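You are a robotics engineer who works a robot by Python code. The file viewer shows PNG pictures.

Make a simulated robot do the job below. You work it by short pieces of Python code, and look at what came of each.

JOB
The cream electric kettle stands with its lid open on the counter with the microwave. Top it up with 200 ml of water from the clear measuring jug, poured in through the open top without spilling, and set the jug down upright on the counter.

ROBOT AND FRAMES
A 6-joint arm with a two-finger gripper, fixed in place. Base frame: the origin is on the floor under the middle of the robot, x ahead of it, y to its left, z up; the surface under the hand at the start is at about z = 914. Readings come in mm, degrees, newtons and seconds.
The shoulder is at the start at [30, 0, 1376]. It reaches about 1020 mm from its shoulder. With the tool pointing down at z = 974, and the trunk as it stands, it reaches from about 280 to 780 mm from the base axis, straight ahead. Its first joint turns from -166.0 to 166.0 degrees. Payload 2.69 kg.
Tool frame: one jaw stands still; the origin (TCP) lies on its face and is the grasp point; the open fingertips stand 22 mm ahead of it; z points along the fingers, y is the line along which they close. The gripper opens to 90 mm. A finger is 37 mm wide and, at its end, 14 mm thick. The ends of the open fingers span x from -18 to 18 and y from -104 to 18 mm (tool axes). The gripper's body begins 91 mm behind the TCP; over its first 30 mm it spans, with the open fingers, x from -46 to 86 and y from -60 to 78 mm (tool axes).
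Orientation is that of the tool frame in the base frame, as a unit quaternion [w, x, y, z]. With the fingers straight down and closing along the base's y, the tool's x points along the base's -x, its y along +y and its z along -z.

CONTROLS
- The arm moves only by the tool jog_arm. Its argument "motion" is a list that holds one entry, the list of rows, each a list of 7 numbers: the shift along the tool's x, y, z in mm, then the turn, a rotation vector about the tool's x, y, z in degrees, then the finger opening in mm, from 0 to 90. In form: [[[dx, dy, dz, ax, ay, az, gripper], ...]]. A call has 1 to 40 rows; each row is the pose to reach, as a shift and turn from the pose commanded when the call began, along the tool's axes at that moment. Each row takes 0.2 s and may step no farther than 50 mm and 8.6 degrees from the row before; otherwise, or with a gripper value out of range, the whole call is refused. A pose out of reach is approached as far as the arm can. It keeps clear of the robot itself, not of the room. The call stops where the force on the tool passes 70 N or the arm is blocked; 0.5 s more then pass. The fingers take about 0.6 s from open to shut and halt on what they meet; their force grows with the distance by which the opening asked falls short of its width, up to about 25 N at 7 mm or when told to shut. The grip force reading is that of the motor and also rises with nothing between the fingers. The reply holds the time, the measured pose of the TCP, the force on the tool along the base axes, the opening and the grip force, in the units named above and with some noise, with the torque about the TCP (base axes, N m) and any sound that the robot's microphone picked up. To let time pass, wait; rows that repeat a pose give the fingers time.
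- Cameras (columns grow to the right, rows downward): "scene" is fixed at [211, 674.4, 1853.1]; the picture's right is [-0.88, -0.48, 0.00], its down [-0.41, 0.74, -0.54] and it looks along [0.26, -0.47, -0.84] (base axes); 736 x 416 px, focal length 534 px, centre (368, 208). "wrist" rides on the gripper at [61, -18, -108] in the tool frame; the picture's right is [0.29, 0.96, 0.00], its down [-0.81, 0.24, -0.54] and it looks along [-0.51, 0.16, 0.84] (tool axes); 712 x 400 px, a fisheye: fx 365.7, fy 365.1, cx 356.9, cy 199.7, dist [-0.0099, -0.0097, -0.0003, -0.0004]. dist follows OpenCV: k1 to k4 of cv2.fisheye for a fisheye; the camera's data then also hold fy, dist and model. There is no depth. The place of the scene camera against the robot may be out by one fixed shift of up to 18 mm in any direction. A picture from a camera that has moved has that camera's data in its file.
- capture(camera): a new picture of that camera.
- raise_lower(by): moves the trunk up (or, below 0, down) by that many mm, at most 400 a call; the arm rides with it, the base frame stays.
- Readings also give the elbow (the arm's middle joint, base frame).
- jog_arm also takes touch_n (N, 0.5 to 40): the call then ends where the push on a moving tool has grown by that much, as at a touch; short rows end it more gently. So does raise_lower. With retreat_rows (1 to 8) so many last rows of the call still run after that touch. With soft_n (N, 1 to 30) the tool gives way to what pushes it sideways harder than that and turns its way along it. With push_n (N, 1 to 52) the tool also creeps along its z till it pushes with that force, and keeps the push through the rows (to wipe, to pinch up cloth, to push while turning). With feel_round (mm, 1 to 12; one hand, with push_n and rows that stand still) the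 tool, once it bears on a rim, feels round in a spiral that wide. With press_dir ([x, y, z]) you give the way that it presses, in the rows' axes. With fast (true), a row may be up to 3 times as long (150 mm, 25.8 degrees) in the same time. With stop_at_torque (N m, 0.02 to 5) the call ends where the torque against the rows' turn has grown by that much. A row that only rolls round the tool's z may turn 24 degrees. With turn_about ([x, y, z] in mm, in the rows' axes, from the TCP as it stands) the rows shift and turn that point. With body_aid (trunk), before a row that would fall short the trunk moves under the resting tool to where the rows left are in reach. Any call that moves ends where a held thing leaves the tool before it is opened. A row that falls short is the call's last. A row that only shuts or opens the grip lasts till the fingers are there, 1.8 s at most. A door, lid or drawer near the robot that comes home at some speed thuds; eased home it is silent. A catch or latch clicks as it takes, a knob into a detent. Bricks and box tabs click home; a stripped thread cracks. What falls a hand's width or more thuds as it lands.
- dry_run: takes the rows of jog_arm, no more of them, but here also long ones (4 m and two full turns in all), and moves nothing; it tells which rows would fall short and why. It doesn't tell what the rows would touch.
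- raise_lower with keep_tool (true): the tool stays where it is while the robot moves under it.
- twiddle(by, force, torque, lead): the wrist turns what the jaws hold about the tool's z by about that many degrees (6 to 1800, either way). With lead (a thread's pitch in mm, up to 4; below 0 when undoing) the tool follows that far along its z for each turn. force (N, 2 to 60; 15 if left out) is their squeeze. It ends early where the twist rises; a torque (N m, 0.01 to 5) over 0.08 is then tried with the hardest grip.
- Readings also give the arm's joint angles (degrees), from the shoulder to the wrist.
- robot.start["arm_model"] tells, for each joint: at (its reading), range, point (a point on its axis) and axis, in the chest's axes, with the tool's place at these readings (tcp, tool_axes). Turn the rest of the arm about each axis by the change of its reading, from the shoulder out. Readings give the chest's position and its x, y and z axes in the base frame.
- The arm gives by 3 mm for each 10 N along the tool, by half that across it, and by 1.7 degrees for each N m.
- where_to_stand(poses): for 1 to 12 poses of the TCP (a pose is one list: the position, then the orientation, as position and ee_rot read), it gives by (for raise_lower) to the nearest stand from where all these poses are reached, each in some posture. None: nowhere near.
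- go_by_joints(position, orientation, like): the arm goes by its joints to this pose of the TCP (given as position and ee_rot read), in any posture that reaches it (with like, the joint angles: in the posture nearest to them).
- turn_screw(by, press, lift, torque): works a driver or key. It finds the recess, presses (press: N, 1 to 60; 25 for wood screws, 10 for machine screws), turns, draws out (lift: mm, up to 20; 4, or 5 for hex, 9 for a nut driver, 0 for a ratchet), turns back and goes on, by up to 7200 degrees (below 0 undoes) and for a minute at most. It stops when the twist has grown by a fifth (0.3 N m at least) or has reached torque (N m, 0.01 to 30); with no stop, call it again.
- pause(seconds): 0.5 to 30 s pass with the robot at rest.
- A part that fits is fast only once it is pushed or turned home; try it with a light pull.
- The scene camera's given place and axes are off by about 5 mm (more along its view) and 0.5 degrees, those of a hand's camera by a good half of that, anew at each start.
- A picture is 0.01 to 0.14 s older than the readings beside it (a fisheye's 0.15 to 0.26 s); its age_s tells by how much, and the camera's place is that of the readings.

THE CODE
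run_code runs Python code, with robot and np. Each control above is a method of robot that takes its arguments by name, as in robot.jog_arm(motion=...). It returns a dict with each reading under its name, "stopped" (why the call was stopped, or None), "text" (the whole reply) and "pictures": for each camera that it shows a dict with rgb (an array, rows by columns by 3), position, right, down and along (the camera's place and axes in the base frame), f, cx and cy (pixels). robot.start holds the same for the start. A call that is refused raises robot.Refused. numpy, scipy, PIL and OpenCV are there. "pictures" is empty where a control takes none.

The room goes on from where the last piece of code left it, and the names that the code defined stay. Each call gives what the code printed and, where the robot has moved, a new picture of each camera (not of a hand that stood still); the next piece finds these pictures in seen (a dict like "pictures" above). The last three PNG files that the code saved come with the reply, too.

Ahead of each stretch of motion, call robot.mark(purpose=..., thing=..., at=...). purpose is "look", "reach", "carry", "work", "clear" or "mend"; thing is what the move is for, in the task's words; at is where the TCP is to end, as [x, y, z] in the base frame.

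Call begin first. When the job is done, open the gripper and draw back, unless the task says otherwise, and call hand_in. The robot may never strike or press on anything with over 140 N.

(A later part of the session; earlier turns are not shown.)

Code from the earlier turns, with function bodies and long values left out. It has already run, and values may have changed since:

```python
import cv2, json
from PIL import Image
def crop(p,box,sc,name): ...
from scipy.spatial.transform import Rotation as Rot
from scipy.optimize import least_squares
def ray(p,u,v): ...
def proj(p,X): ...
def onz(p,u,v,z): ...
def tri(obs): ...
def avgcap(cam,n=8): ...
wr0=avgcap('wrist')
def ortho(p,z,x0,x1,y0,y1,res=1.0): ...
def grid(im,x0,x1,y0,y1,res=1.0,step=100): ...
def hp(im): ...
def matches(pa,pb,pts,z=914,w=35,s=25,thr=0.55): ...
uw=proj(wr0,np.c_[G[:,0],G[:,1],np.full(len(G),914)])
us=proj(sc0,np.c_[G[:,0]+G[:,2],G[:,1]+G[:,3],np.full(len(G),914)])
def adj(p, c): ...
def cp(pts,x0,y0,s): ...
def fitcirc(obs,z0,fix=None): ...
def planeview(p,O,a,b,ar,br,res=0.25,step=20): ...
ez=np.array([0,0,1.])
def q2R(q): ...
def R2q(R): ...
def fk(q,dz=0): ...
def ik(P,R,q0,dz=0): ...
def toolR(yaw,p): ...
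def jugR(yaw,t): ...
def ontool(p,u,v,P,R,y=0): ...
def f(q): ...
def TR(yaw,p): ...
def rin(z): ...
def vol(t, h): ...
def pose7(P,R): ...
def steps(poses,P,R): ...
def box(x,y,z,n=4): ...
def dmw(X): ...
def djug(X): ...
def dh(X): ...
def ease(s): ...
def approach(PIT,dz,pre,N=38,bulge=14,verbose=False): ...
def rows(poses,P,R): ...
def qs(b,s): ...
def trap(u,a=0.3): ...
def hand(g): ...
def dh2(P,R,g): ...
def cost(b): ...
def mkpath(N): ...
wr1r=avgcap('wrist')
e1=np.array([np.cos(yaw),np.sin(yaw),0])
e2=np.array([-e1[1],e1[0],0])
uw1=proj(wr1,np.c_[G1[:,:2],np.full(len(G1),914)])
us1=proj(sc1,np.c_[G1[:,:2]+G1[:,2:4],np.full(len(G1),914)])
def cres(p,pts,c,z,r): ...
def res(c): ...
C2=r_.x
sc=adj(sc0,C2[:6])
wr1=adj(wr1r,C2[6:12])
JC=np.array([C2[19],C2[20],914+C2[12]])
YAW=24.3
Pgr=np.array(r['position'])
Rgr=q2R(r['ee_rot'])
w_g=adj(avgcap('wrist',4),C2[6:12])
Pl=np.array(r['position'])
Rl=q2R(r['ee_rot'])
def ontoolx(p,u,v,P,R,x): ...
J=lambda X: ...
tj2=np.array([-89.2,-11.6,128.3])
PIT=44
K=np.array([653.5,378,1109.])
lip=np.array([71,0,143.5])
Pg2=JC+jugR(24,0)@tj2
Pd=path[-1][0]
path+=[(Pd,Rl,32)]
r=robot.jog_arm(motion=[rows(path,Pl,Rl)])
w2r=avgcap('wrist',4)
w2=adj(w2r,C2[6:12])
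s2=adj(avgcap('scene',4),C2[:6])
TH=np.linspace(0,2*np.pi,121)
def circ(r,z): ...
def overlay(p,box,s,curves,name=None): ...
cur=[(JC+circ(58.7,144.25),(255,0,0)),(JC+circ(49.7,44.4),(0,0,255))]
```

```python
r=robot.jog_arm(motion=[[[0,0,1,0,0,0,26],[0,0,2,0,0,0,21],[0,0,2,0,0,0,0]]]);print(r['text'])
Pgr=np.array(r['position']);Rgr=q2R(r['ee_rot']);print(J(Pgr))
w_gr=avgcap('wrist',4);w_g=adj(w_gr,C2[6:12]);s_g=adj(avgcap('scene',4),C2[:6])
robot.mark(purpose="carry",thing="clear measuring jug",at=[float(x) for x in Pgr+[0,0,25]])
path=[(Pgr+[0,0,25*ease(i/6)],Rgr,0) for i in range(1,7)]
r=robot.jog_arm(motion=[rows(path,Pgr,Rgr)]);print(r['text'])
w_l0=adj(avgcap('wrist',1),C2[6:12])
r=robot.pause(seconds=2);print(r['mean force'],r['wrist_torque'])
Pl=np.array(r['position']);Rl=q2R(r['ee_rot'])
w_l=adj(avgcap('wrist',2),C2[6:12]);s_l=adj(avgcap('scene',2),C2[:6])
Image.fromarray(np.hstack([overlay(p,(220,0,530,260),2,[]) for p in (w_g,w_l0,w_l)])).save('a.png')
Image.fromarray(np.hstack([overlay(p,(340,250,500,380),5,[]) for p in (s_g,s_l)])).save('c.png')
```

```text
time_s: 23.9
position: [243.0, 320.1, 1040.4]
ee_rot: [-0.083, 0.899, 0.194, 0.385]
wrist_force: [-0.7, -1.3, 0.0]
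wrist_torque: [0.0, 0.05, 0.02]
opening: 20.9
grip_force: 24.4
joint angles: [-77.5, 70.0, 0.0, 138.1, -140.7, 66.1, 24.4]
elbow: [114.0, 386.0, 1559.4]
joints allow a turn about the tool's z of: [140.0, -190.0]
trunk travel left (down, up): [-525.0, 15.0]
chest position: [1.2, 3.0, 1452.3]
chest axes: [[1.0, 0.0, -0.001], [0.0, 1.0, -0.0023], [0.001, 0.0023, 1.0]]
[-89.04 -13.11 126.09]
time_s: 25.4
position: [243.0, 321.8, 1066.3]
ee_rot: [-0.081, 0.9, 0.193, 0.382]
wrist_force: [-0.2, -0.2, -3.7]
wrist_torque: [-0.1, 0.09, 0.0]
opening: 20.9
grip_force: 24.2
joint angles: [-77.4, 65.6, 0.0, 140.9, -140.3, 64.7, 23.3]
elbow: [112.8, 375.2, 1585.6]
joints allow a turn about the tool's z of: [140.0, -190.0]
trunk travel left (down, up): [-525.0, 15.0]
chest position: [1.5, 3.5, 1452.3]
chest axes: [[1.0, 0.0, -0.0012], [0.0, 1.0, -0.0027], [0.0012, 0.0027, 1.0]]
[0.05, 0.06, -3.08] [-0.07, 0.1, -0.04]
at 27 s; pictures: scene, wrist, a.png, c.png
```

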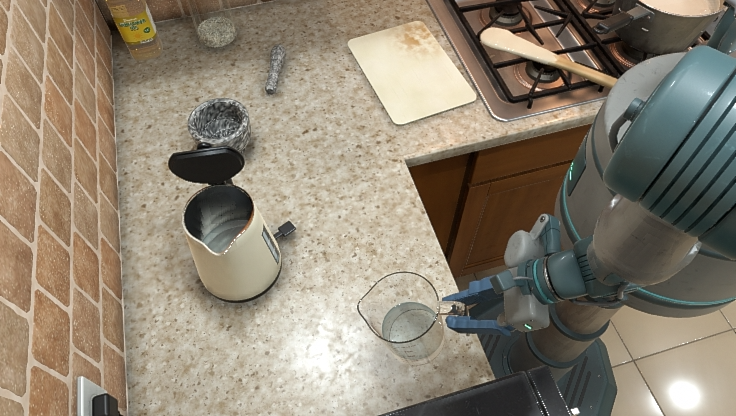

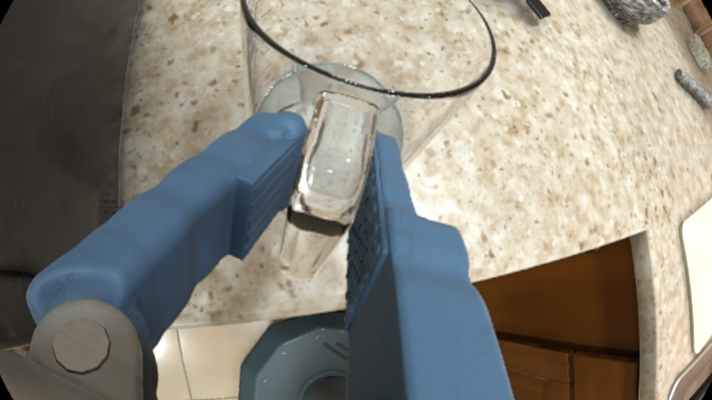

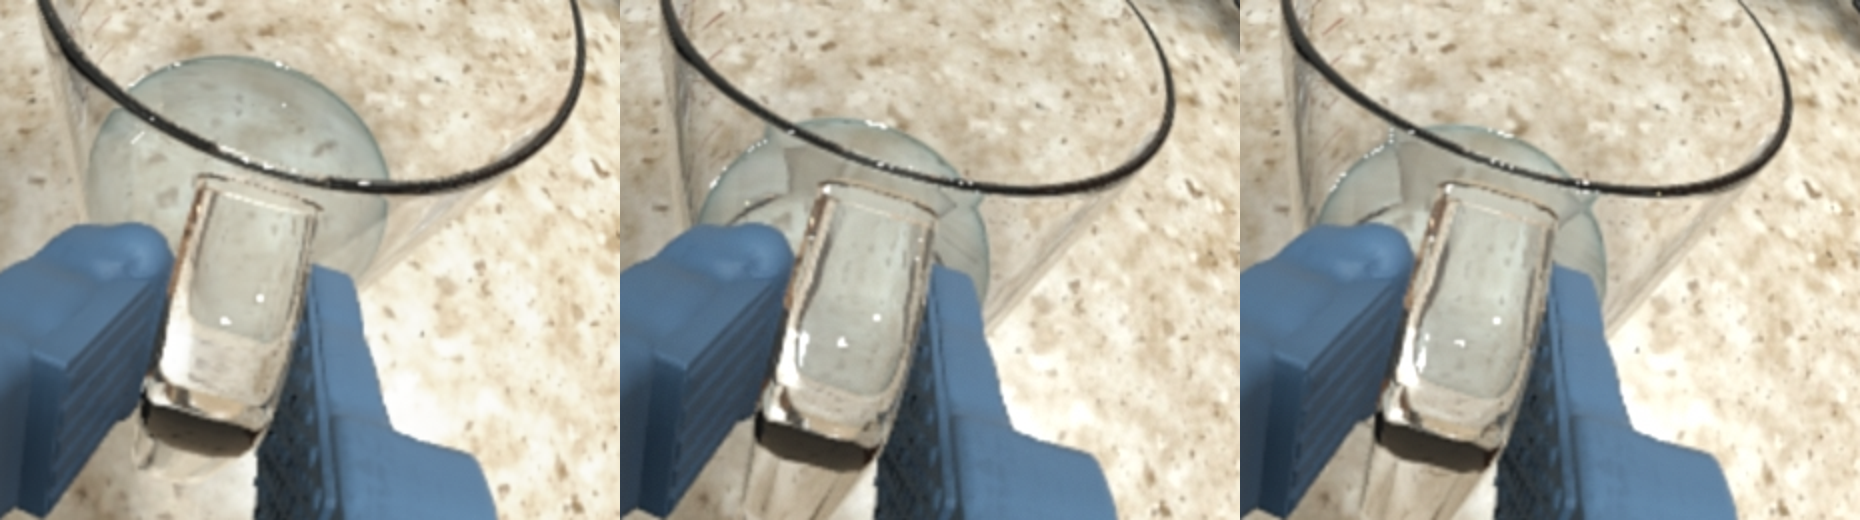

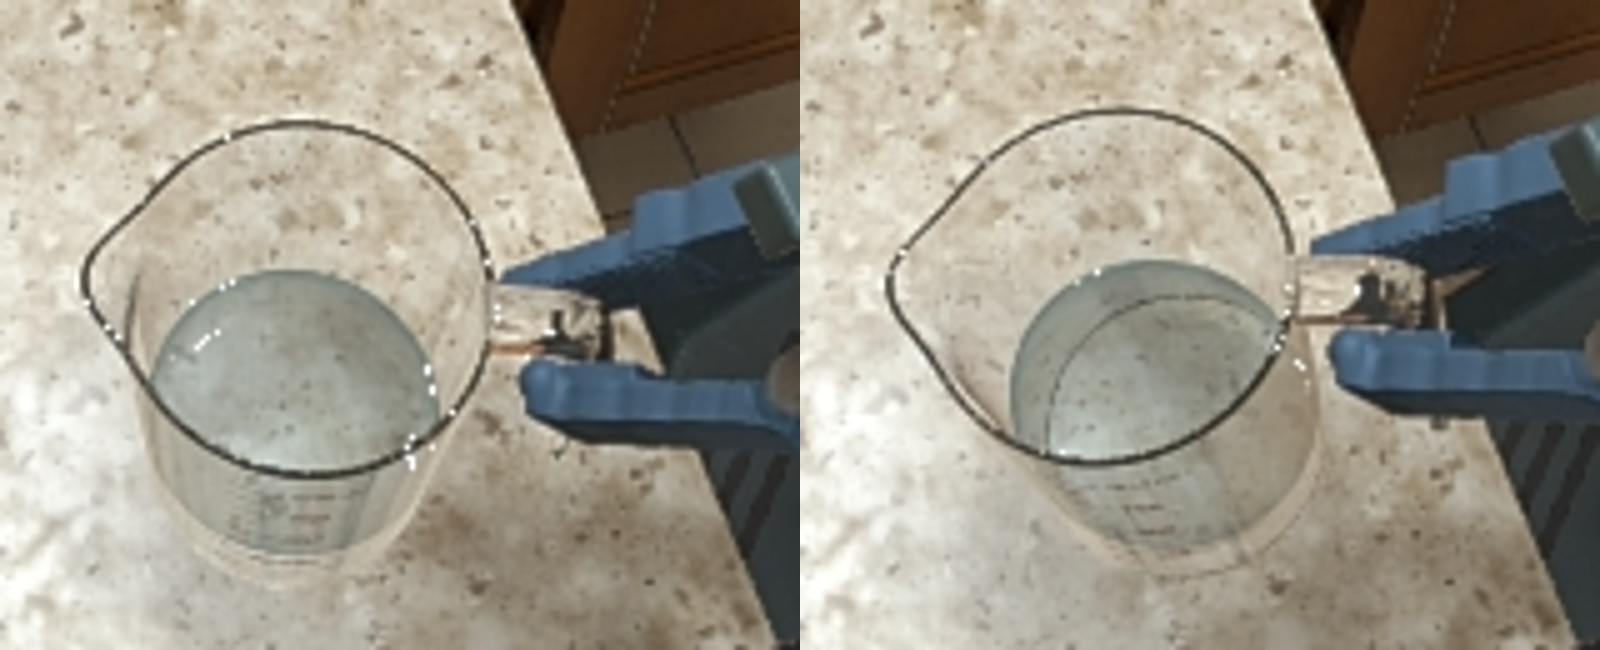

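```python
from scipy.ndimage import map_coordinates, gaussian_filter
def gray(p): return gaussian_filter(p['rgb'].astype(float).mean(2),0.5)
def samp(g,uv): return map_coordinates(g,[uv[:,1],uv[:,0]],order=1,mode='nearest')
g=gray(sc);prof=[]
for a in range(-180,180,6):
    rr=np.arange(52,78,0.1);X=JC+np.c_[rr*np.cos(np.radians(a+24)),rr*np.sin(np.radians(a+24)),np.full(len(rr),144.25)]
    v=gaussian_filter(samp(g,proj(sc,X)),6);prof.append((a,rr[v.argmin()]))
prof=np.array(prof);print(prof[20:41].T)
def rimr(a,k): return k[0]+k[1]*np.exp(-np.abs((a-k[3])/k[2])**k[4])
kk=least_squares(lambda k:rimr(prof[:,0],k)-prof[:,1],[58.7,12,20,0,2],loss='soft_l1',f_scale=0.3).x;print(kk)
AA=np.arange(-180,180,3.);kk0=kk.copy();kk0[3]=0
RIM=np.c_[rimr(AA,kk0)*np.cos(np.radians(AA)),rimr(AA,kk0)*np.sin(np.radians(AA)),np.full(len(AA),144.25)]
def ridge(p,X,w,thr=25):
    g=gray(p);uv=proj(p,X);t=np.roll(uv,-1,0)-np.roll(uv,1,0);n=np.c_[-t[:,1],t[:,0]];n/=np.linalg.norm(n,axis=1)[:,None]
    out=[];ss=np.arange(-w,w+.01,0.1)
    for i in range(len(uv)):
        if not(2<uv[i,0]<g.shape[1]-3 and 2<uv[i,1]<g.shape[0]-3): continue
        f=lambda o:samp(g,uv[i]+(ss[:,None]+o)*n[i]);hw=5 if 'dist' in p else 2.5
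        v=gaussian_filter(f(0)-np.minimum(f(-hw),f(hw)),8 if 'dist' in p else 4);j=v.argmin()
        if v[j]<-thr and 0<j<len(ss)-1: out.append((i,*(uv[i]+ss[j]*n[i]),*n[i]))
    return np.array(out).reshape(-1,5)
def fitjug(ps,O,R,ws=(10,5,3)):
    for w in ws:
        ob=[ridge(p,O+RIM@R.T,w*(1.5 if 'dist' in p else 0.7)) for p in ps]
        c=O+R@[0,0,144]
        def mk(x): R2=Rot.from_rotvec(np.radians(x[3:])).as_matrix()@R;return c+x[:3]-R2@[0,0,144],R2
        def f(x):
            O2,R2=mk(x)
            return np.r_[np.concatenate([((proj(p,O2+RIM[o[:,0].astype(int)]@R2.T)-o[:,1:3])*o[:,3:]).sum(1)/(0.6 if 'dist' in p else 0.2) for p,o in zip(ps,ob)]),x*0.05]
        q=least_squares(f,np.zeros(6),loss='soft_l1');O,R=mk(q.x)
    return O,R,(np.median(np.abs(q.fun)).round(2),[len(o) for o in ob])
eul=lambda R:Rot.from_matrix(R).as_euler('ZYX',degrees=True)
Og,Rjg,e=fitjug([w_g,s_g],JC,jugR(24,0));print(J(Og),eul(Rjg),e)
Ri=jugR(24,14);piv=np.array([-72,0,131.])
Ol,Rjl,e=fitjug([w_l,s_l],JC+jugR(24,0)@piv+[0,0,25]-Ri@piv,Ri);print(J(Ol),eul(Rjl),e,'lowest',(Ol+circ(47,0)@Rjl.T)[:,2].min())
A1=Rgr.T@Rjg;b1=Rgr.T@(Og-Pgr);A2=Rl.T@Rjl;b2=Rl.T@(Ol-Pl)
x=np.linalg.lstsq((A2-A1)[:,[0,2]],b1-b2,rcond=None)[0];print('pivot in jug',x,'in tool',A1@[x[0],0,x[1]]+b1)
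Image.fromarray(np.hstack([overlay(p,(220,0,530,260),3,[(O+RIM@R.T,(255,0,0))]) for p,O,R in ((w_g,Og,Rjg),(w_l,Ol,Rjl))])).save('a.png')
Image.fromarray(np.hstack([overlay(p,(425,280,500,350),10,[]) for p in (s_g,s_l)])).save('c.png')
```

```text
[[-60.  -54.  -48.  -42.  -36.  -30.  -24.  -18.  -12.   -6.    0.    6.   12.   18.   24.   30.   36.   42.   48.   54.   60. ]
 [ 58.2  58.8  59.   58.6  60.6  59.3  60.2  62.5  65.9  69.2  70.4  69.1  56.5  62.6  60.3  59.7  59.1  59.   59.1  58.8  59.2]]
[58.62 12.02 16.84 -0.27  1.81]
[-1.09  0.17  2.12] [23.03  0.3   0.47] (np.float64(0.55), [52, 108])
[-34.62  -1.13  13.57] [21.55 14.01 -0.22] (np.float64(0.56), [61, 107]) lowest 916.5011230396941
pivot in jug [-77.81 135.12] in tool [ 15.9  -13.41  -0.06]
at 27 s; pictures: a.png, c.png
```

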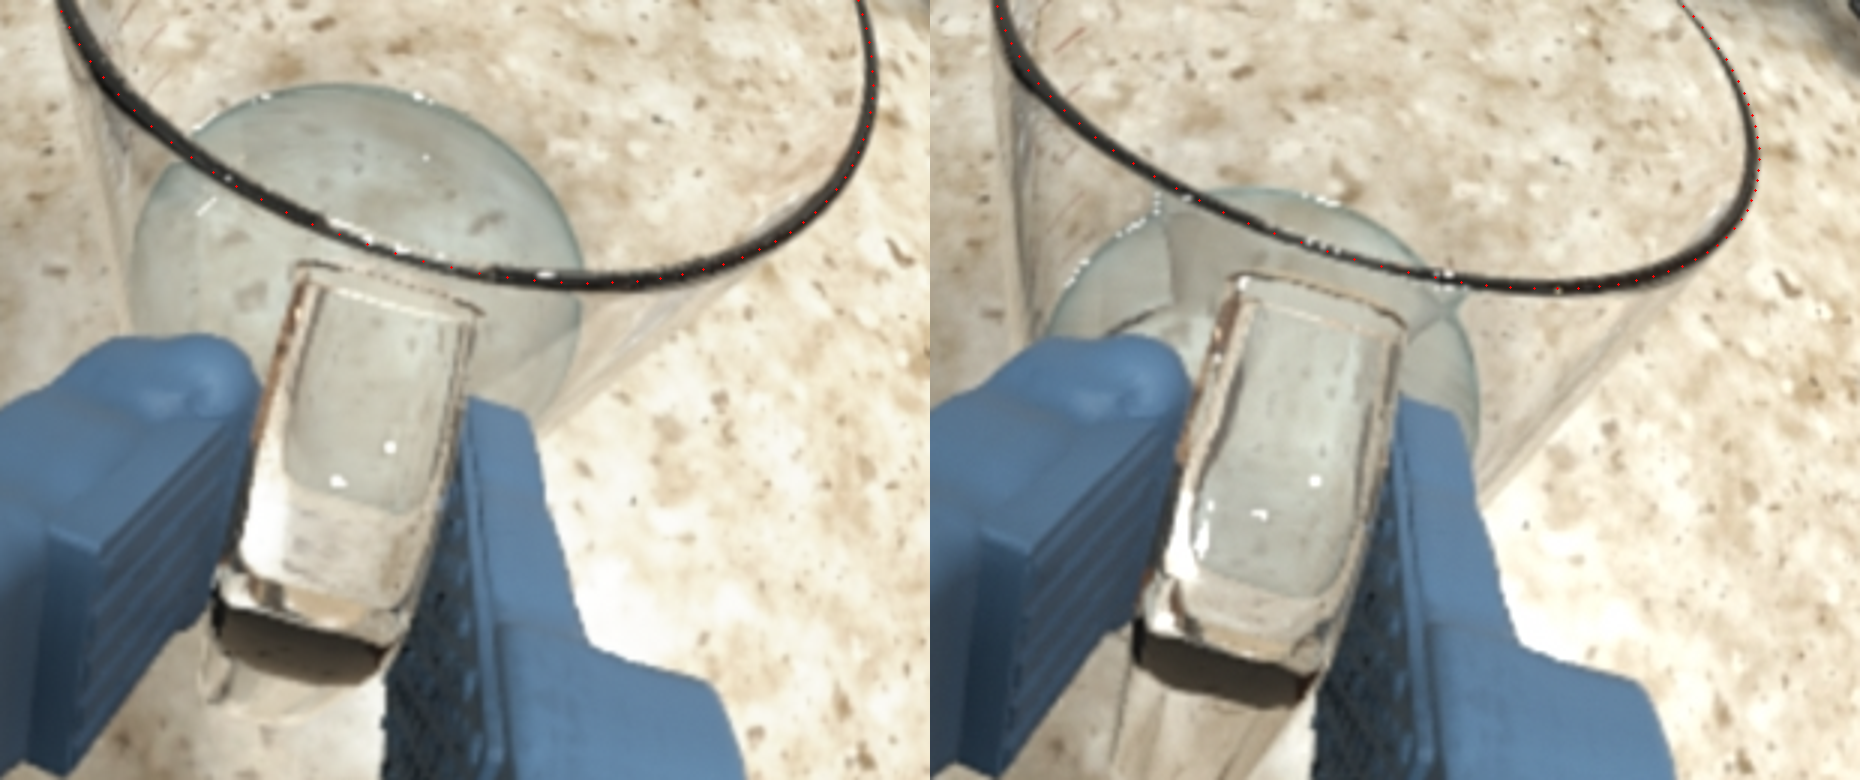

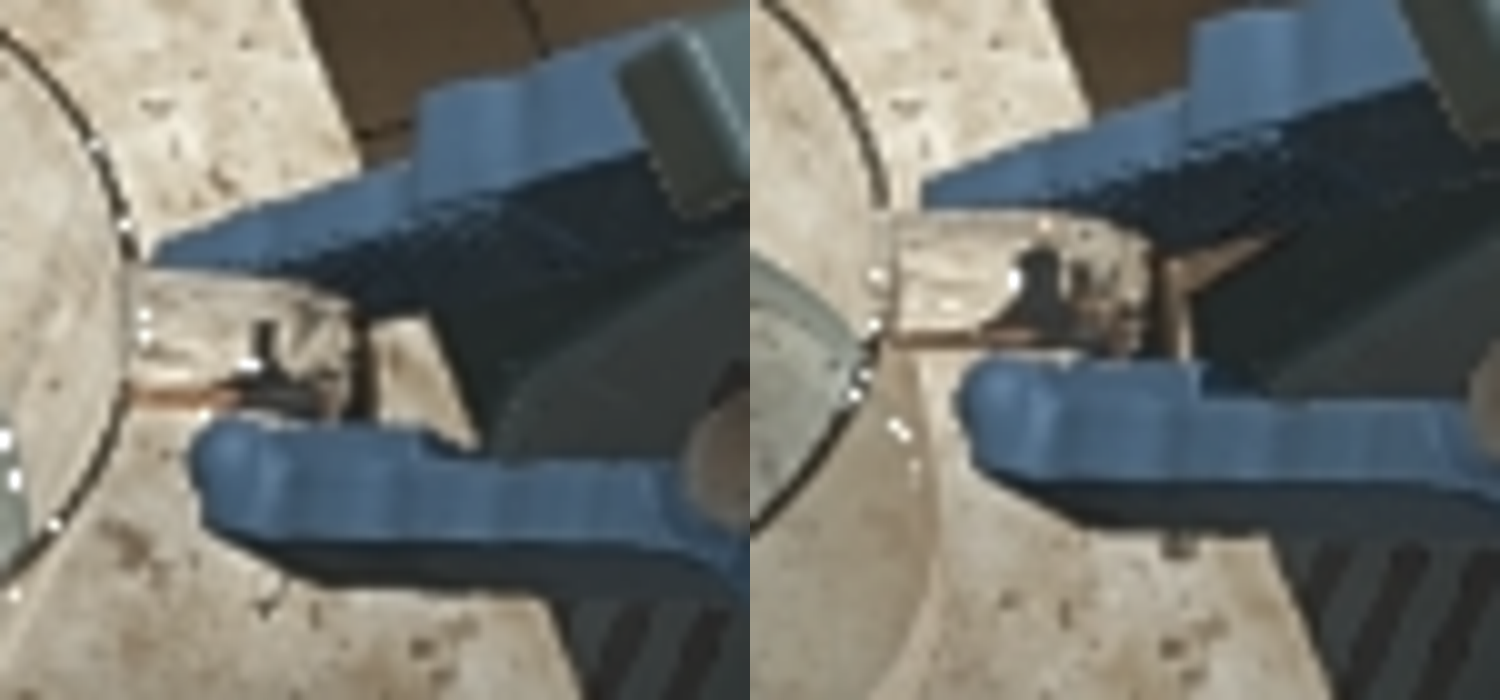

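```python
for uv in [(397,140),(415,215),(460,228),(470,285),(512,400)]: print(ontoolx(w_g,*uv,Pgr,Rgr,16).round(1))
def sideA(p):
    p=np.radians(p);z=np.array([0,np.cos(p),-np.sin(p)]);y=np.array([1.,0,0]);return np.c_[np.cross(y,z),y,z]
SP=18;A=sideA(SP);tj3=np.array([-90.,0,96.])
Rj0=jugR(23.5,0);Pg3=JC+Rj0@tj3;Rg3=Rj0@A
qg3,e=ik(Pg3,Rg3,[-25,70,0,125,110,85,-35],76);print(qg3.round(),e)
Ppre3=Pg3+Rg3@[0,6,-62];qp3,e=ik(Ppre3,Rg3,qg3,76);print(qp3.round(),fk(qp3,76)[2][5])
for ph in (-25,-40):
    qq=qg3
    for t in (0,20,40,55,70,80):
        L=K+[0,0,26]-22*jugR(ph,0)[:,0]
        if t<50: L=L+(50-t)/50*(np.array([0,0,20])-90*jugR(ph,0)[:,0])
        p=L+jugR(ph,t)@(tj3-lip);qq,e=ik(p,jugR(ph,t)@A,qq,76);print(ph,t,p.round(),qq.round(),round(e))
```

```text
[16.  10.5 21.7]
[ 16.   10.4 -27.7]
[ 16.   23.5 -28.8]
[ 16.   20.5 -50.9]
[ 16.   22.5 -79.8]
[-23.  85.   0. 114.  96.  73. -20.] 3.980238355929453e-10
[-13.  82.   0. 116.  85.  70. -18.] [ 355.75   73.13 1102.98]
-25 0 [ 406.  493. 1108.] [-46.  70.   0. 115. 161.  76.  -2.] 0
-25 20 [ 433.  481. 1157.] [-39.  63.   0. 116. 147.  73.  21.] 0
-25 40 [ 478.  460. 1206.] [-31.  59.   0. 113. 132.  71.  48.] 0
-25 55 [ 515.  443. 1240.] [-26.  58.   0. 108. 123.  72.  68.] 0
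-25 70 [ 543.  429. 1270.] [-22.  57.   0. 104. 117.  75.  87.] 0
-25 80 [ 566.  419. 1285.] [-20.  58.   0. 101. 115.  78. 100.] 0
-40 0 [ 444.  553. 1108.] [-55.  71.   0. 105. 185.  67.  -0.] 0
-40 20 [ 467.  535. 1157.] [-48.  64.   0. 109. 171.  67.  22.] 0
-40 40 [ 505.  503. 1206.] [-39.  59.   0. 111. 156.  67.  45.] 0
-40 55 [ 536.  477. 1240.] [-33.  57.   0. 110. 146.  69.  64.] 0
-40 70 [ 560.  456. 1270.] [-29.  56.   0. 108. 139.  72.  81.] 0
-40 80 [ 579.  440. 1285.] [-26.  57.   0. 106. 136.  74.  92.] 0
at 27 s; pictures: none, as the robot has not moved
```

```python
DZ=76
def cyl(X,c,r,z0,z1):
    D=np.c_[np.hypot(X[:,0]-c[0],X[:,1]-c[1])-r,np.maximum(X[:,2]-z1,z0-X[:,2])]
    return np.where((D<0).all(1),D.max(1),np.linalg.norm(np.maximum(D,0),axis=1)).min()
dbody=lambda X:min(cyl(X,(0,0),175,950,1290),cyl(X,(30,0),110,1290,1600))
dket=lambda X:min(cyl(X,K,85,914,1112),cyl(X,(685,335),65,914,1225))
Pa=JC+jugR(24,0)@np.array([-108,-22,168.]);Ra=TR(22,52)
qa,_=ik(Pa,Ra,r['joint angles'],DZ)
Ppre3=Pg3+Rg3@[4,3,-70];qb,e=ik(Ppre3,Rg3,qg3,DZ);print(qa,qb)
def qs2(b,s):
    q=qa+(qb-qa)*s;w=4*s*(1-s);u=2*s-1;q[[0,1,3,4,5,6]]+=w*(b[:6]+b[6:12]*u+b[12:]*(u*u-0.2));return q
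def clear(q,g):
    P,R,pts,_=fk(q,DZ);X=P+hand(g)@R.T
    return P,R,pts,[dmw(X),djug(X),dh2(P,R,g),dbody(X),dket(X),X[:,2].min()-914]
def cost(b):
    out=[];Pp,Rp=Pa,Ra
    for s in np.linspace(0,1,31)[1:]:
        q=qs2(b,s);P,R,pts,c=clear(q,42)
        out+=list(2*np.maximum(0,np.array([55,min(40,22+300*s,18+300*(1-s)),min(35,10+300*s),50,60,60])-c))
        out+=[max(0,140-dmw(pts[5][None])),30*max(0,q[3]-143.5),max(0,260-np.hypot(*pts[5][:2])),5*max(0,28-q[5])]
        out+=list((P-Pp)*0.5)+list(np.degrees(Rot.from_matrix(Rp.T@R).as_rotvec())*2);Pp,Rp=P,R
    return np.r_[out,b*0.1]
b0=np.zeros(18);b0[1]=-30;b0[2]=-8;b0[4]=-30
bb=least_squares(cost,b0,x_scale=5,max_nfev=30).x;print(bb)
ss=np.linspace(0,1,201);FK=[fk(qs2(bb,s),DZ) for s in ss]
da=np.array([np.degrees(Rot.from_matrix(a[1].T@b[1]).magnitude()) for a,b in zip(FK,FK[1:])]);dp=np.array([np.linalg.norm(a[0]-b[0]) for a,b in zip(FK,FK[1:])]);print(da.sum(),dp.sum())
for s in [0.015,0.03]+list(np.linspace(0.05,1,20)):
    q=qs2(bb,s);P,R,pts,c=clear(q,42);print(round(s,2),P.round(),q.round(),np.round(c),pts[5].round())
```

```text
[ -75.77   58.65    0.    144.26 -142.27   54.25   22.77] [-11.53  80.85   0.   116.61  84.15  69.27 -18.3 ]
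[  0.24 -16.78 -16.65  31.19 -15.24 -43.87  14.75  23.65 -16.37 -32.43  39.2   26.78   5.34 -19.78   5.88 -26.66 -28.09  22.  ]
267.74532858907196 247.7976910362459
0.01 [ 238.  297. 1094.] [ -75.   56.    0.  144. -136.   50.   19.] [ 62.  28.   9.  41. 309. 150.] [  98.  259. 1283.]
0.03 [ 244.  290. 1105.] [ -75.   53.    0.  144. -130.   46.   15.] [ 62.  30.  17.  47. 306. 158.] [ 102.  267. 1294.]
0.05 [ 249.  283. 1117.] [ -74.   50.    0.  143. -123.   42.   10.] [ 56.  34.  27.  55. 303. 169.] [ 108.  278. 1309.]
0.1 [ 252.  270. 1138.] [ -73.   45.    0.  141. -103.   35.   -1.] [ 54.  46.  46.  77. 290. 188.] [ 124.  300. 1336.]
0.15 [ 252.  266. 1148.] [-70.  42.   0. 138. -85.  31. -12.] [ 66.  54.  58.  89. 281. 199.] [ 143.  318. 1353.]
0.2 [ 255.  264. 1151.] [-68.  41.   0. 135. -67.  30. -22.] [ 78.  57.  63. 105. 272. 202.] [ 166.  335. 1361.]
0.25 [ 257.  260. 1149.] [-65.  42.   0. 131. -51.  31. -30.] [ 91.  53.  65. 115. 266. 199.] [ 193.  348. 1361.]
0.3 [ 257.  253. 1142.] [-61.  44.   0. 127. -36.  34. -36.] [108.  46.  68. 120. 267. 189.] [ 224.  357. 1353.]
0.35 [ 253.  245. 1132.] [-58.  47.   0. 123. -23.  38. -41.] [106.  45.  75. 119. 270. 175.] [ 258.  360. 1340.]
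0.4 [ 247.  239. 1121.] [-53.  50.   0. 119. -11.  42. -44.] [109.  53.  82. 121. 264. 160.] [ 294.  356. 1323.]
0.45 [ 240.  236. 1111.] [-49.  53.   0. 116.  -1.  47. -46.] [114.  59.  84. 124. 237. 146.] [ 330.  346. 1302.]
0.5 [ 235.  236. 1103.] [-44.  57.   0. 113.   7.  52. -46.] [124.  61.  80. 124. 197. 133.] [ 364.  328. 1280.]
0.55 [ 234.  236. 1095.] [-40.  60.   0. 110.  15.  57. -45.] [136.  55.  75. 126. 168. 124.] [ 395.  303. 1257.]
0.6 [ 237.  237. 1089.] [-35.  63.   0. 108.  21.  60. -42.] [149.  60.  68. 132. 155. 117.] [ 421.  274. 1235.]
0.65 [ 242.  236. 1084.] [-30.  66.   0. 106.  27.  64. -39.] [168.  61.  62. 125. 162. 112.] [ 441.  240. 1214.]
0.7 [ 248.  235. 1080.] [-26.  69.   0. 105.  32.  66. -35.] [181.  57.  59. 117. 161. 109.] [ 454.  205. 1195.]
0.75 [ 254.  234. 1076.] [-22.  71.   0. 105.  38.  68. -30.] [186.  50.  58. 112. 152. 108.] [ 459.  170. 1178.]
0.8 [ 259.  235. 1072.] [-18.  73.   0. 106.  44.  69. -26.] [188.  43.  59. 110. 160. 109.] [ 456.  138. 1162.]
0.85 [ 262.  239. 1067.] [-15.  74.   0. 107.  51.  69. -22.] [187.  40.  57. 113. 182. 110.] [ 445.  111. 1148.]
0.9 [ 263.  248. 1062.] [-13.  76.   0. 110.  59.  69. -19.] [185.  44.  50. 119. 202. 110.] [ 425.   89. 1134.]
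0.95 [ 265.  261. 1052.] [-12.  78.   0. 113.  70.  69. -17.] [172.  33.  39. 122. 218. 108.] [ 395.   74. 1121.]
1.0 [ 265.  274. 1036.] [-12.  81.   0. 117.  84.  69. -18.] [149.  18.  30. 117. 235.  98.] [ 356.   66. 1109.]
at 27 s; pictures: none, as the robot has not moved
```

```python
xa=np.array([-105,-20,178.]);Pa=JC+jugR(24,0)@xa;Ra=TR(21,56)
qa,_=ik(Pa,Ra,r['joint angles'],DZ);print(qa)
bb=least_squares(cost,bb,x_scale=5,max_nfev=20).x
def spin(N=39):
    ss=np.linspace(0,1,301);FK=[fk(qs2(bb,s),DZ) for s in ss]
    da=np.array([np.degrees(Rot.from_matrix(a[1].T@b[1]).magnitude()) for a,b in zip(FK,FK[1:])]);dp=np.array([np.linalg.norm(a[0]-b[0]) for a,b in zip(FK,FK[1:])])
    L=np.r_[0,np.cumsum(np.hypot(da,dp*0.25))];L/=L[-1]
    return [qs2(bb,np.interp(trap(i/N,0.13),L,ss)) for i in range(1,N+1)]
Q=spin();CL=[clear(q,42) for q in Q];sp=[(c[0],c[1],42) for c in CL]
print(np.min([c[3] for c in CL],0),[round(c[3][2]) for c in CL[:8]],steps(sp,Pa,Ra))
path=[(Pl+(Pgr+[0,0.8,-0.3]-Pl)*ease(i/7),Rl,0) for i in range(1,8)]
Pd=path[-1][0];path+=[(Pd,Rl,42)];xd=J(Pd)
for i in range(1,8):
    s=ease(i/7);x=xd+(xa-xd)*[s,ease(i/4),s];path.append((JC+jugR(24,0)@x,TR(24.3-3.3*s*s,44+12*s),42))
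    print(round(djug(path[-1][0]+hand(42)@path[-1][1].T)),end=' ')
d=robot.dry_run(motion=[rows(path[6::2]+sp[1::2]+[sp[-1],(Pg3,Rg3,42)],Pl,Rl)])['text'];print(d)
if 'every row' in d:
    robot.mark(purpose="mend",thing="clear measuring jug",at=[float(x) for x in Ppre3])
    r=robot.jog_arm(motion=[rows(path,Pl,Rl)]);print(r['text'])
```

```text
[ -73.53   54.34    0.    144.19 -142.86   47.32   20.07]
[ 53.49  18.16  14.15  47.11 151.59  97.82] [15, 14, 17, 22, 29, 36, 43, 47] (np.float64(13.641513101779328), np.float64(8.014077689733805))
4 6 10 14 22 28 30 every row is in reach
time_s: 31.1
position: [232.2, 306.8, 1092.6]
ee_rot: [-0.054, 0.939, 0.175, 0.29]
wrist_force: [-0.3, 0.0, 0.3]
wrist_torque: [-0.01, 0.02, 0.02]
opening: 41.8
grip_force: 0.0
joint angles: [-73.5, 54.7, 0.0, 144.7, -143.4, 48.5, 20.7]
elbow: [129.8, 339.2, 1657.2]
joints allow a turn about the tool's z of: [150.0, -190.0]
trunk travel left (down, up): [-525.0, 15.0]
chest position: [1.5, 3.0, 1452.2]
chest axes: [[1.0, 0.0, -0.0012], [0.0, 1.0, -0.0023], [0.0012, 0.0023, 1.0]]
at 31 s; pictures: scene, wrist
```

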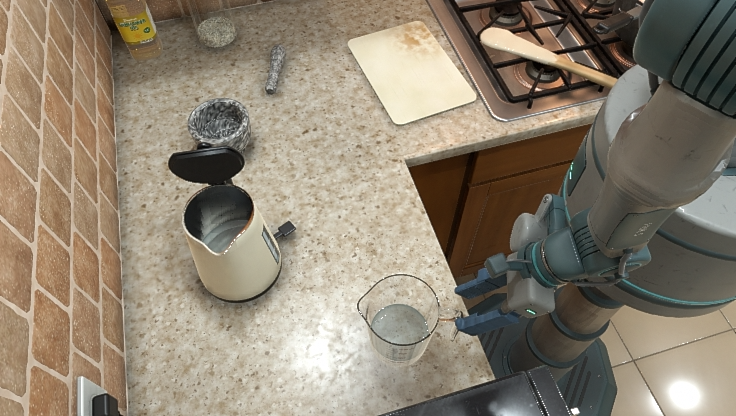

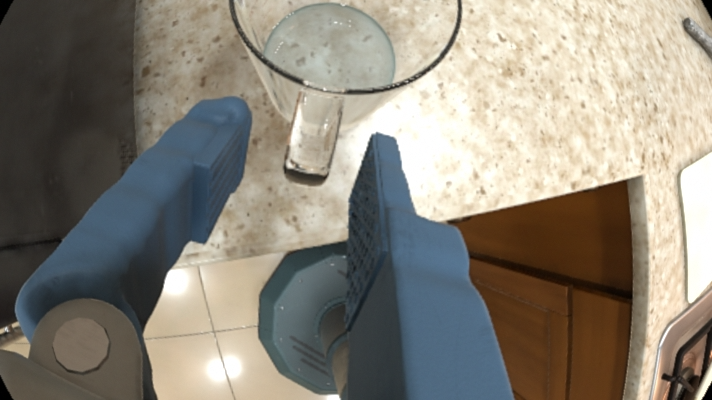

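```python
Pc=np.array(r['position']);Rc=q2R(r['ee_rot'])
w3r=avgcap('wrist',4);w3=adj(w3r,C2[6:12]);s3r=avgcap('scene',6);s3=adj(s3r,C2[:6])
O3,Rj3,e=fitjug([w3,s3],JC,jugR(24,0));print(J(O3),eul(Rj3),e)
sh=np.r_[(O3+Rj3@[0,0,144]-JC)[:2],0];print(sh)
sp2=[(p+sh*ease(i/20),R,g) for i,(p,R,g) in enumerate(sp,1)]
rw=rows(sp2,Pc,Rc);print(np.linalg.norm(np.diff(np.array(rw)[:,3:6],axis=0),axis=1).max())
d=robot.dry_run(motion=[rw])['text'];print(d)
if 'every row' in d and np.linalg.norm(sh)<8:
    r=robot.jog_arm(motion=[rw]);print(r['text'],sp2[-1][0])
```

```text
[-4.54 -2.06  0.59] [22.74  1.15 -0.1 ] (np.float64(0.77), [56, 110])
[-0.74 -2.39  0.  ]
8.875542699709376
every row is in reach
time_s: 39.3
position: [263.8, 271.2, 1035.0]
ee_rot: [-0.494, 0.442, 0.676, 0.322]
wrist_force: [1.7, -0.2, -0.7]
wrist_torque: [-0.01, -0.02, 0.02]
opening: 41.8
grip_force: 0.0
joint angles: [-11.1, 81.2, 0.0, 116.9, 83.8, 69.3, -19.1]
elbow: [428.1, 76.7, 1479.7]
joints allow a turn about the tool's z of: [190.0, -150.0]
trunk travel left (down, up): [-525.0, 15.0]
chest position: [4.1, 1.0, 1454.6]
chest axes: [[1.0, 0.0, -0.0031], [0.0, 1.0, -0.0007], [0.0031, 0.0007, 1.0]] [ 264.54  271.3  1035.74]
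at 39 s; pictures: scene, wrist
```

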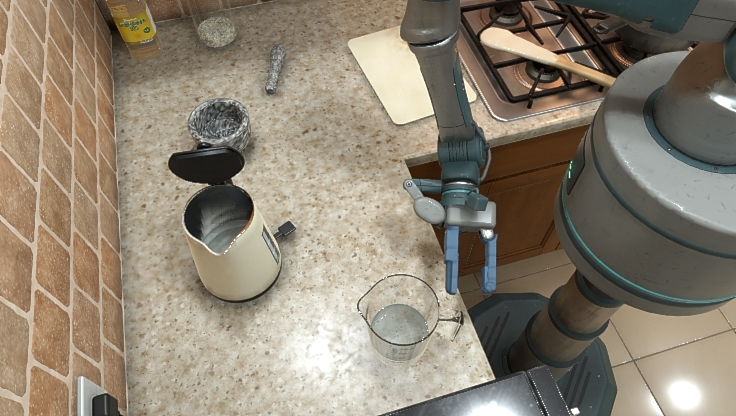

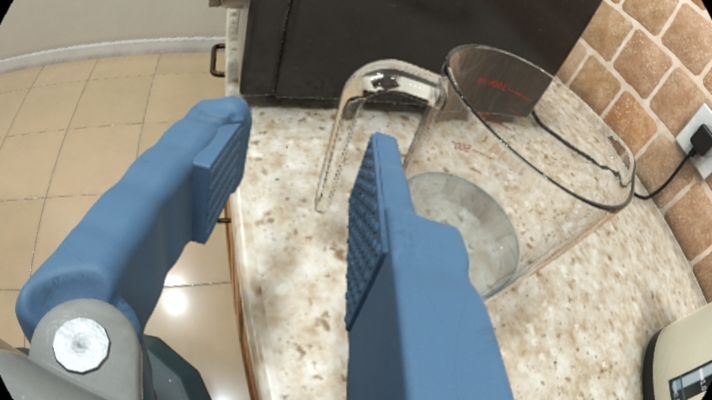

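```python
P4=np.array(r['position']);R4=q2R(r['ee_rot'])
w4r=avgcap('wrist',8);w4=adj(w4r,C2[6:12]);s4r=avgcap('scene',8);s4=adj(s4r,C2[:6])
O4=JC+sh;Rj4=jugR(22.7,0)
cur=[(O4+RIM@Rj4.T,(255,0,0)),(O4+circ(49.7,44.4),(0,0,255)),(O4+circ(47,0),(0,160,0))]
overlay(w4,(300,30,650,320),4,cur,'a.png');overlay(w4,(300,30,650,320),4,[],'b.png')
Image.fromarray(planeview(w4,O4,Rj4[:,0],ez,(-120,90),(-10,170),0.2,10)).save('c.png')
M4=matches(s4,w4,[(x,y) for x in range(160,700,30) for y in range(300,760,30)],w=18,s=14,thr=0.85);print(M4)
```

```text
[[190.   300.     1.14   1.26   0.89]
 [190.   330.     0.25   0.67   0.97]
 [190.   360.     0.17  -0.64   0.89]
 [220.   330.    -0.17   0.77   0.85]
 [460.   360.     1.65   0.64   0.96]
 [490.   360.     1.9    0.95   0.98]
 [490.   420.     2.54   1.92   0.93]
 [490.   450.     2.34   2.21   0.9 ]
 [490.   480.     3.68   3.31   0.96]
 [520.   360.     2.21   0.96   0.94]
 [520.   390.     2.97   1.68   0.95]
 [520.   420.     2.79   1.87   0.96]
 [520.   450.     3.6    2.61   0.94]
 [520.   480.     3.73   3.07   0.98]
 [520.   510.     3.9    3.15   0.97]
 [520.   540.     4.71   4.67   0.91]
 [550.   390.     2.88   1.71   0.89]
 [550.   420.     3.99   1.59   0.95]
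 [550.   450.     3.86   2.73   0.96]
 [550.   480.     4.47   3.16   0.93]
 [550.   510.     4.99   3.88   0.95]
 [550.   540.     5.29   4.37   0.96]
 [550.   570.     5.66   5.     0.87]
 [580.   450.     4.77   2.4    0.94]
 [580.   480.     5.53   3.55   0.94]
 [580.   510.     5.27   3.97   0.95]
 [580.   540.     6.23   4.66   0.95]
 [580.   570.     6.34   5.27   0.93]
 [580.   600.     6.58   6.25   0.86]
 [610.   480.     5.78   3.68   0.94]
 [610.   510.     5.82   3.93   0.95]
 [610.   540.     6.67   5.07   0.94]
 [610.   570.     7.06   5.66   0.95]
 [610.   600.     7.19   5.83   0.87]
 [610.   630.     8.23   7.41   0.9 ]
 [640.   510.     7.06   4.55   0.96]
 [640.   540.     7.57   5.22   0.95]
 [640.   570.     8.04   5.48   0.91]
 [640.   600.     8.27   6.2    0.87]
 [640.   630.     9.19   8.15   0.86]
 [670.   510.     8.29   5.06   0.93]
 [670.   540.     8.17   5.2    0.93]
 [670.   570.     8.7    5.97   0.91]
 [670.   600.     9.56   7.17   0.9 ]
 [670.   630.     9.32   7.04   0.87]]
at 39 s; pictures: a.png, b.png, c.png
```

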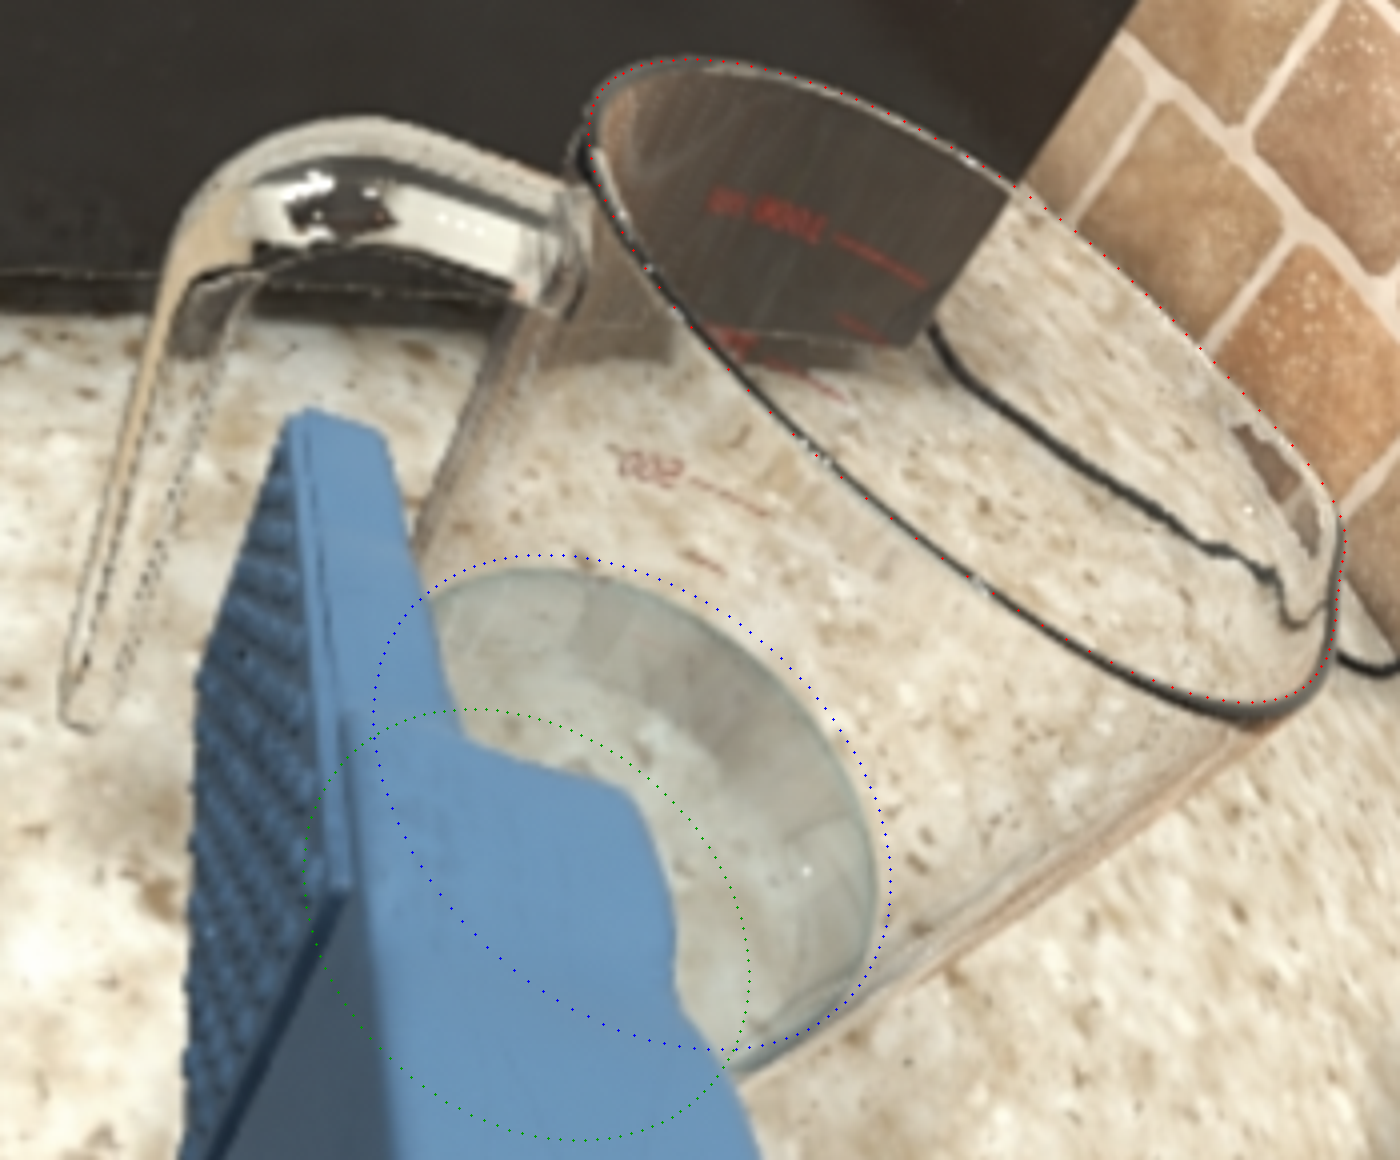

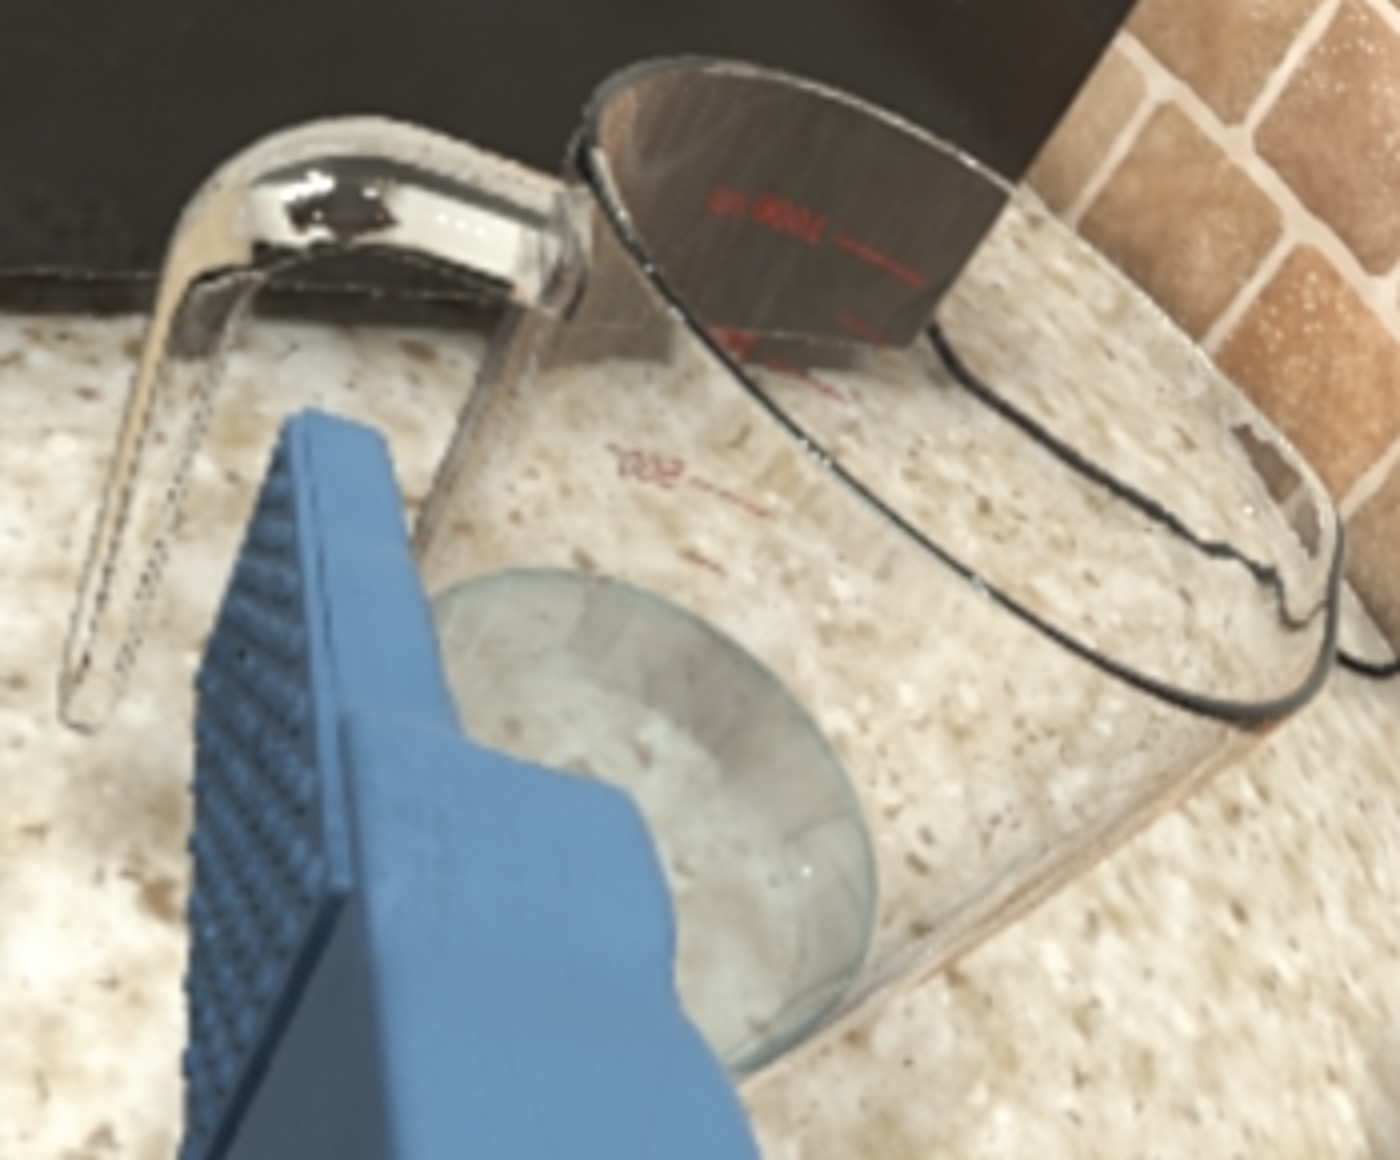

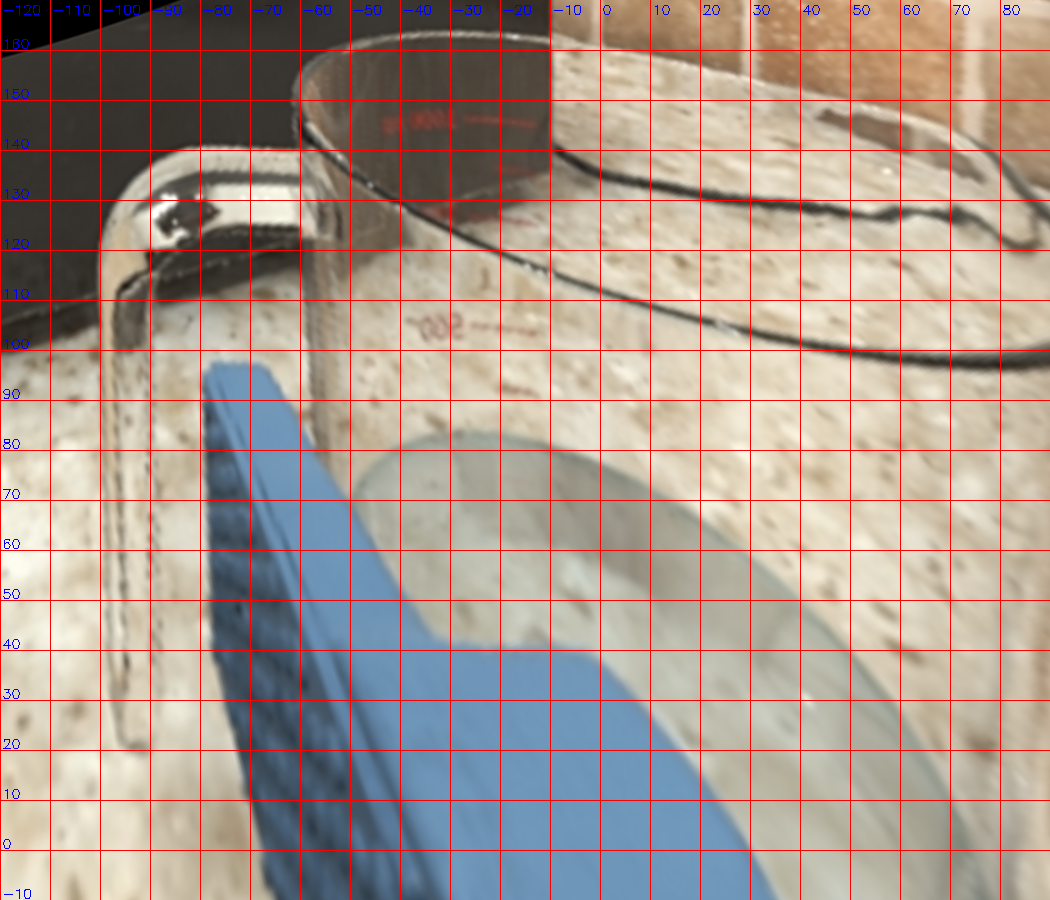

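```python
def getm(w,s,xr,yr):
    pts=[(x,y) for x in xr for y in yr if x+y>530 and x+y<1320]
    uv=proj(w,np.c_[np.array(pts),np.full(len(pts),914)]);pts=[p for p,u in zip(pts,uv) if 12<u[0]<700 and 12<u[1]<388]
    M=matches(s,w,pts,w=18,s=14,thr=0.92)
    M=M[(np.hypot(M[:,0]-330,M[:,1]-350)>105)&(np.abs(M[:,2:4]).max(1)<10)&(np.hypot(M[:,0]-660,M[:,1]-370)>120)]
    return proj(w,np.c_[M[:,:2],np.full(len(M),914)]),proj(s,np.c_[M[:,:2]+M[:,2:4],np.full(len(M),914)])
VW=[(wr0,uw,us),(wr1r,uw1,us1)]
for wraw,s_ in ((w2r,s2),(w3r,s3),(w4r,s4)):
    a,b=getm(adj(wraw,C2[6:12]),s_,range(180,800,30),range(0,760,30));VW.append((wraw,a,b));print(len(a))
def rays(p,uv): return np.array([ray(p,u,v) for u,v in uv])
def camrays(p,uv): return rays(p,uv)@np.c_[p['right'],p['down'],p['along']]
def onzv(p,cr,z):
    d=cr@np.c_[p['right'],p['down'],p['along']].T;return p['position']+d*((z-p['position'][2])/d[:,2])[:,None]
CR=[camrays(v[0],v[1]) for v in VW]
rim4=cp([(690,62),(780,76),(880,117),(980,168),(1340,540),(1333,630),(1310,690),(1255,715),(1190,700),(1100,660),(1000,600),(900,528),(760,400),(680,312),(615,225),(590,110),(620,78)],300,30,4)
wat4=cp([(435,603),(480,578),(540,568),(620,580),(700,620),(780,690),(840,775),(873,860),(875,930)],300,30,4)
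rs4=ridge(s4,O4+RIM@Rj4.T,2.5)[:,1:3];rs0=ridge(sc,JC+RIM@jugR(24,0).T,2.5)[:,1:3]
rw3=ridge(w3,O3+RIM@Rj3.T,4)[:,1:3]
crop(w3,(220,0,480,140),5,'a.png');crop(s4,(350,265,470,375),9,'b.png');crop(w4,(420,60,560,210),8,'c.png')
```

```text
92
78
28
at 39 s; pictures: a.png, b.png, c.png
```

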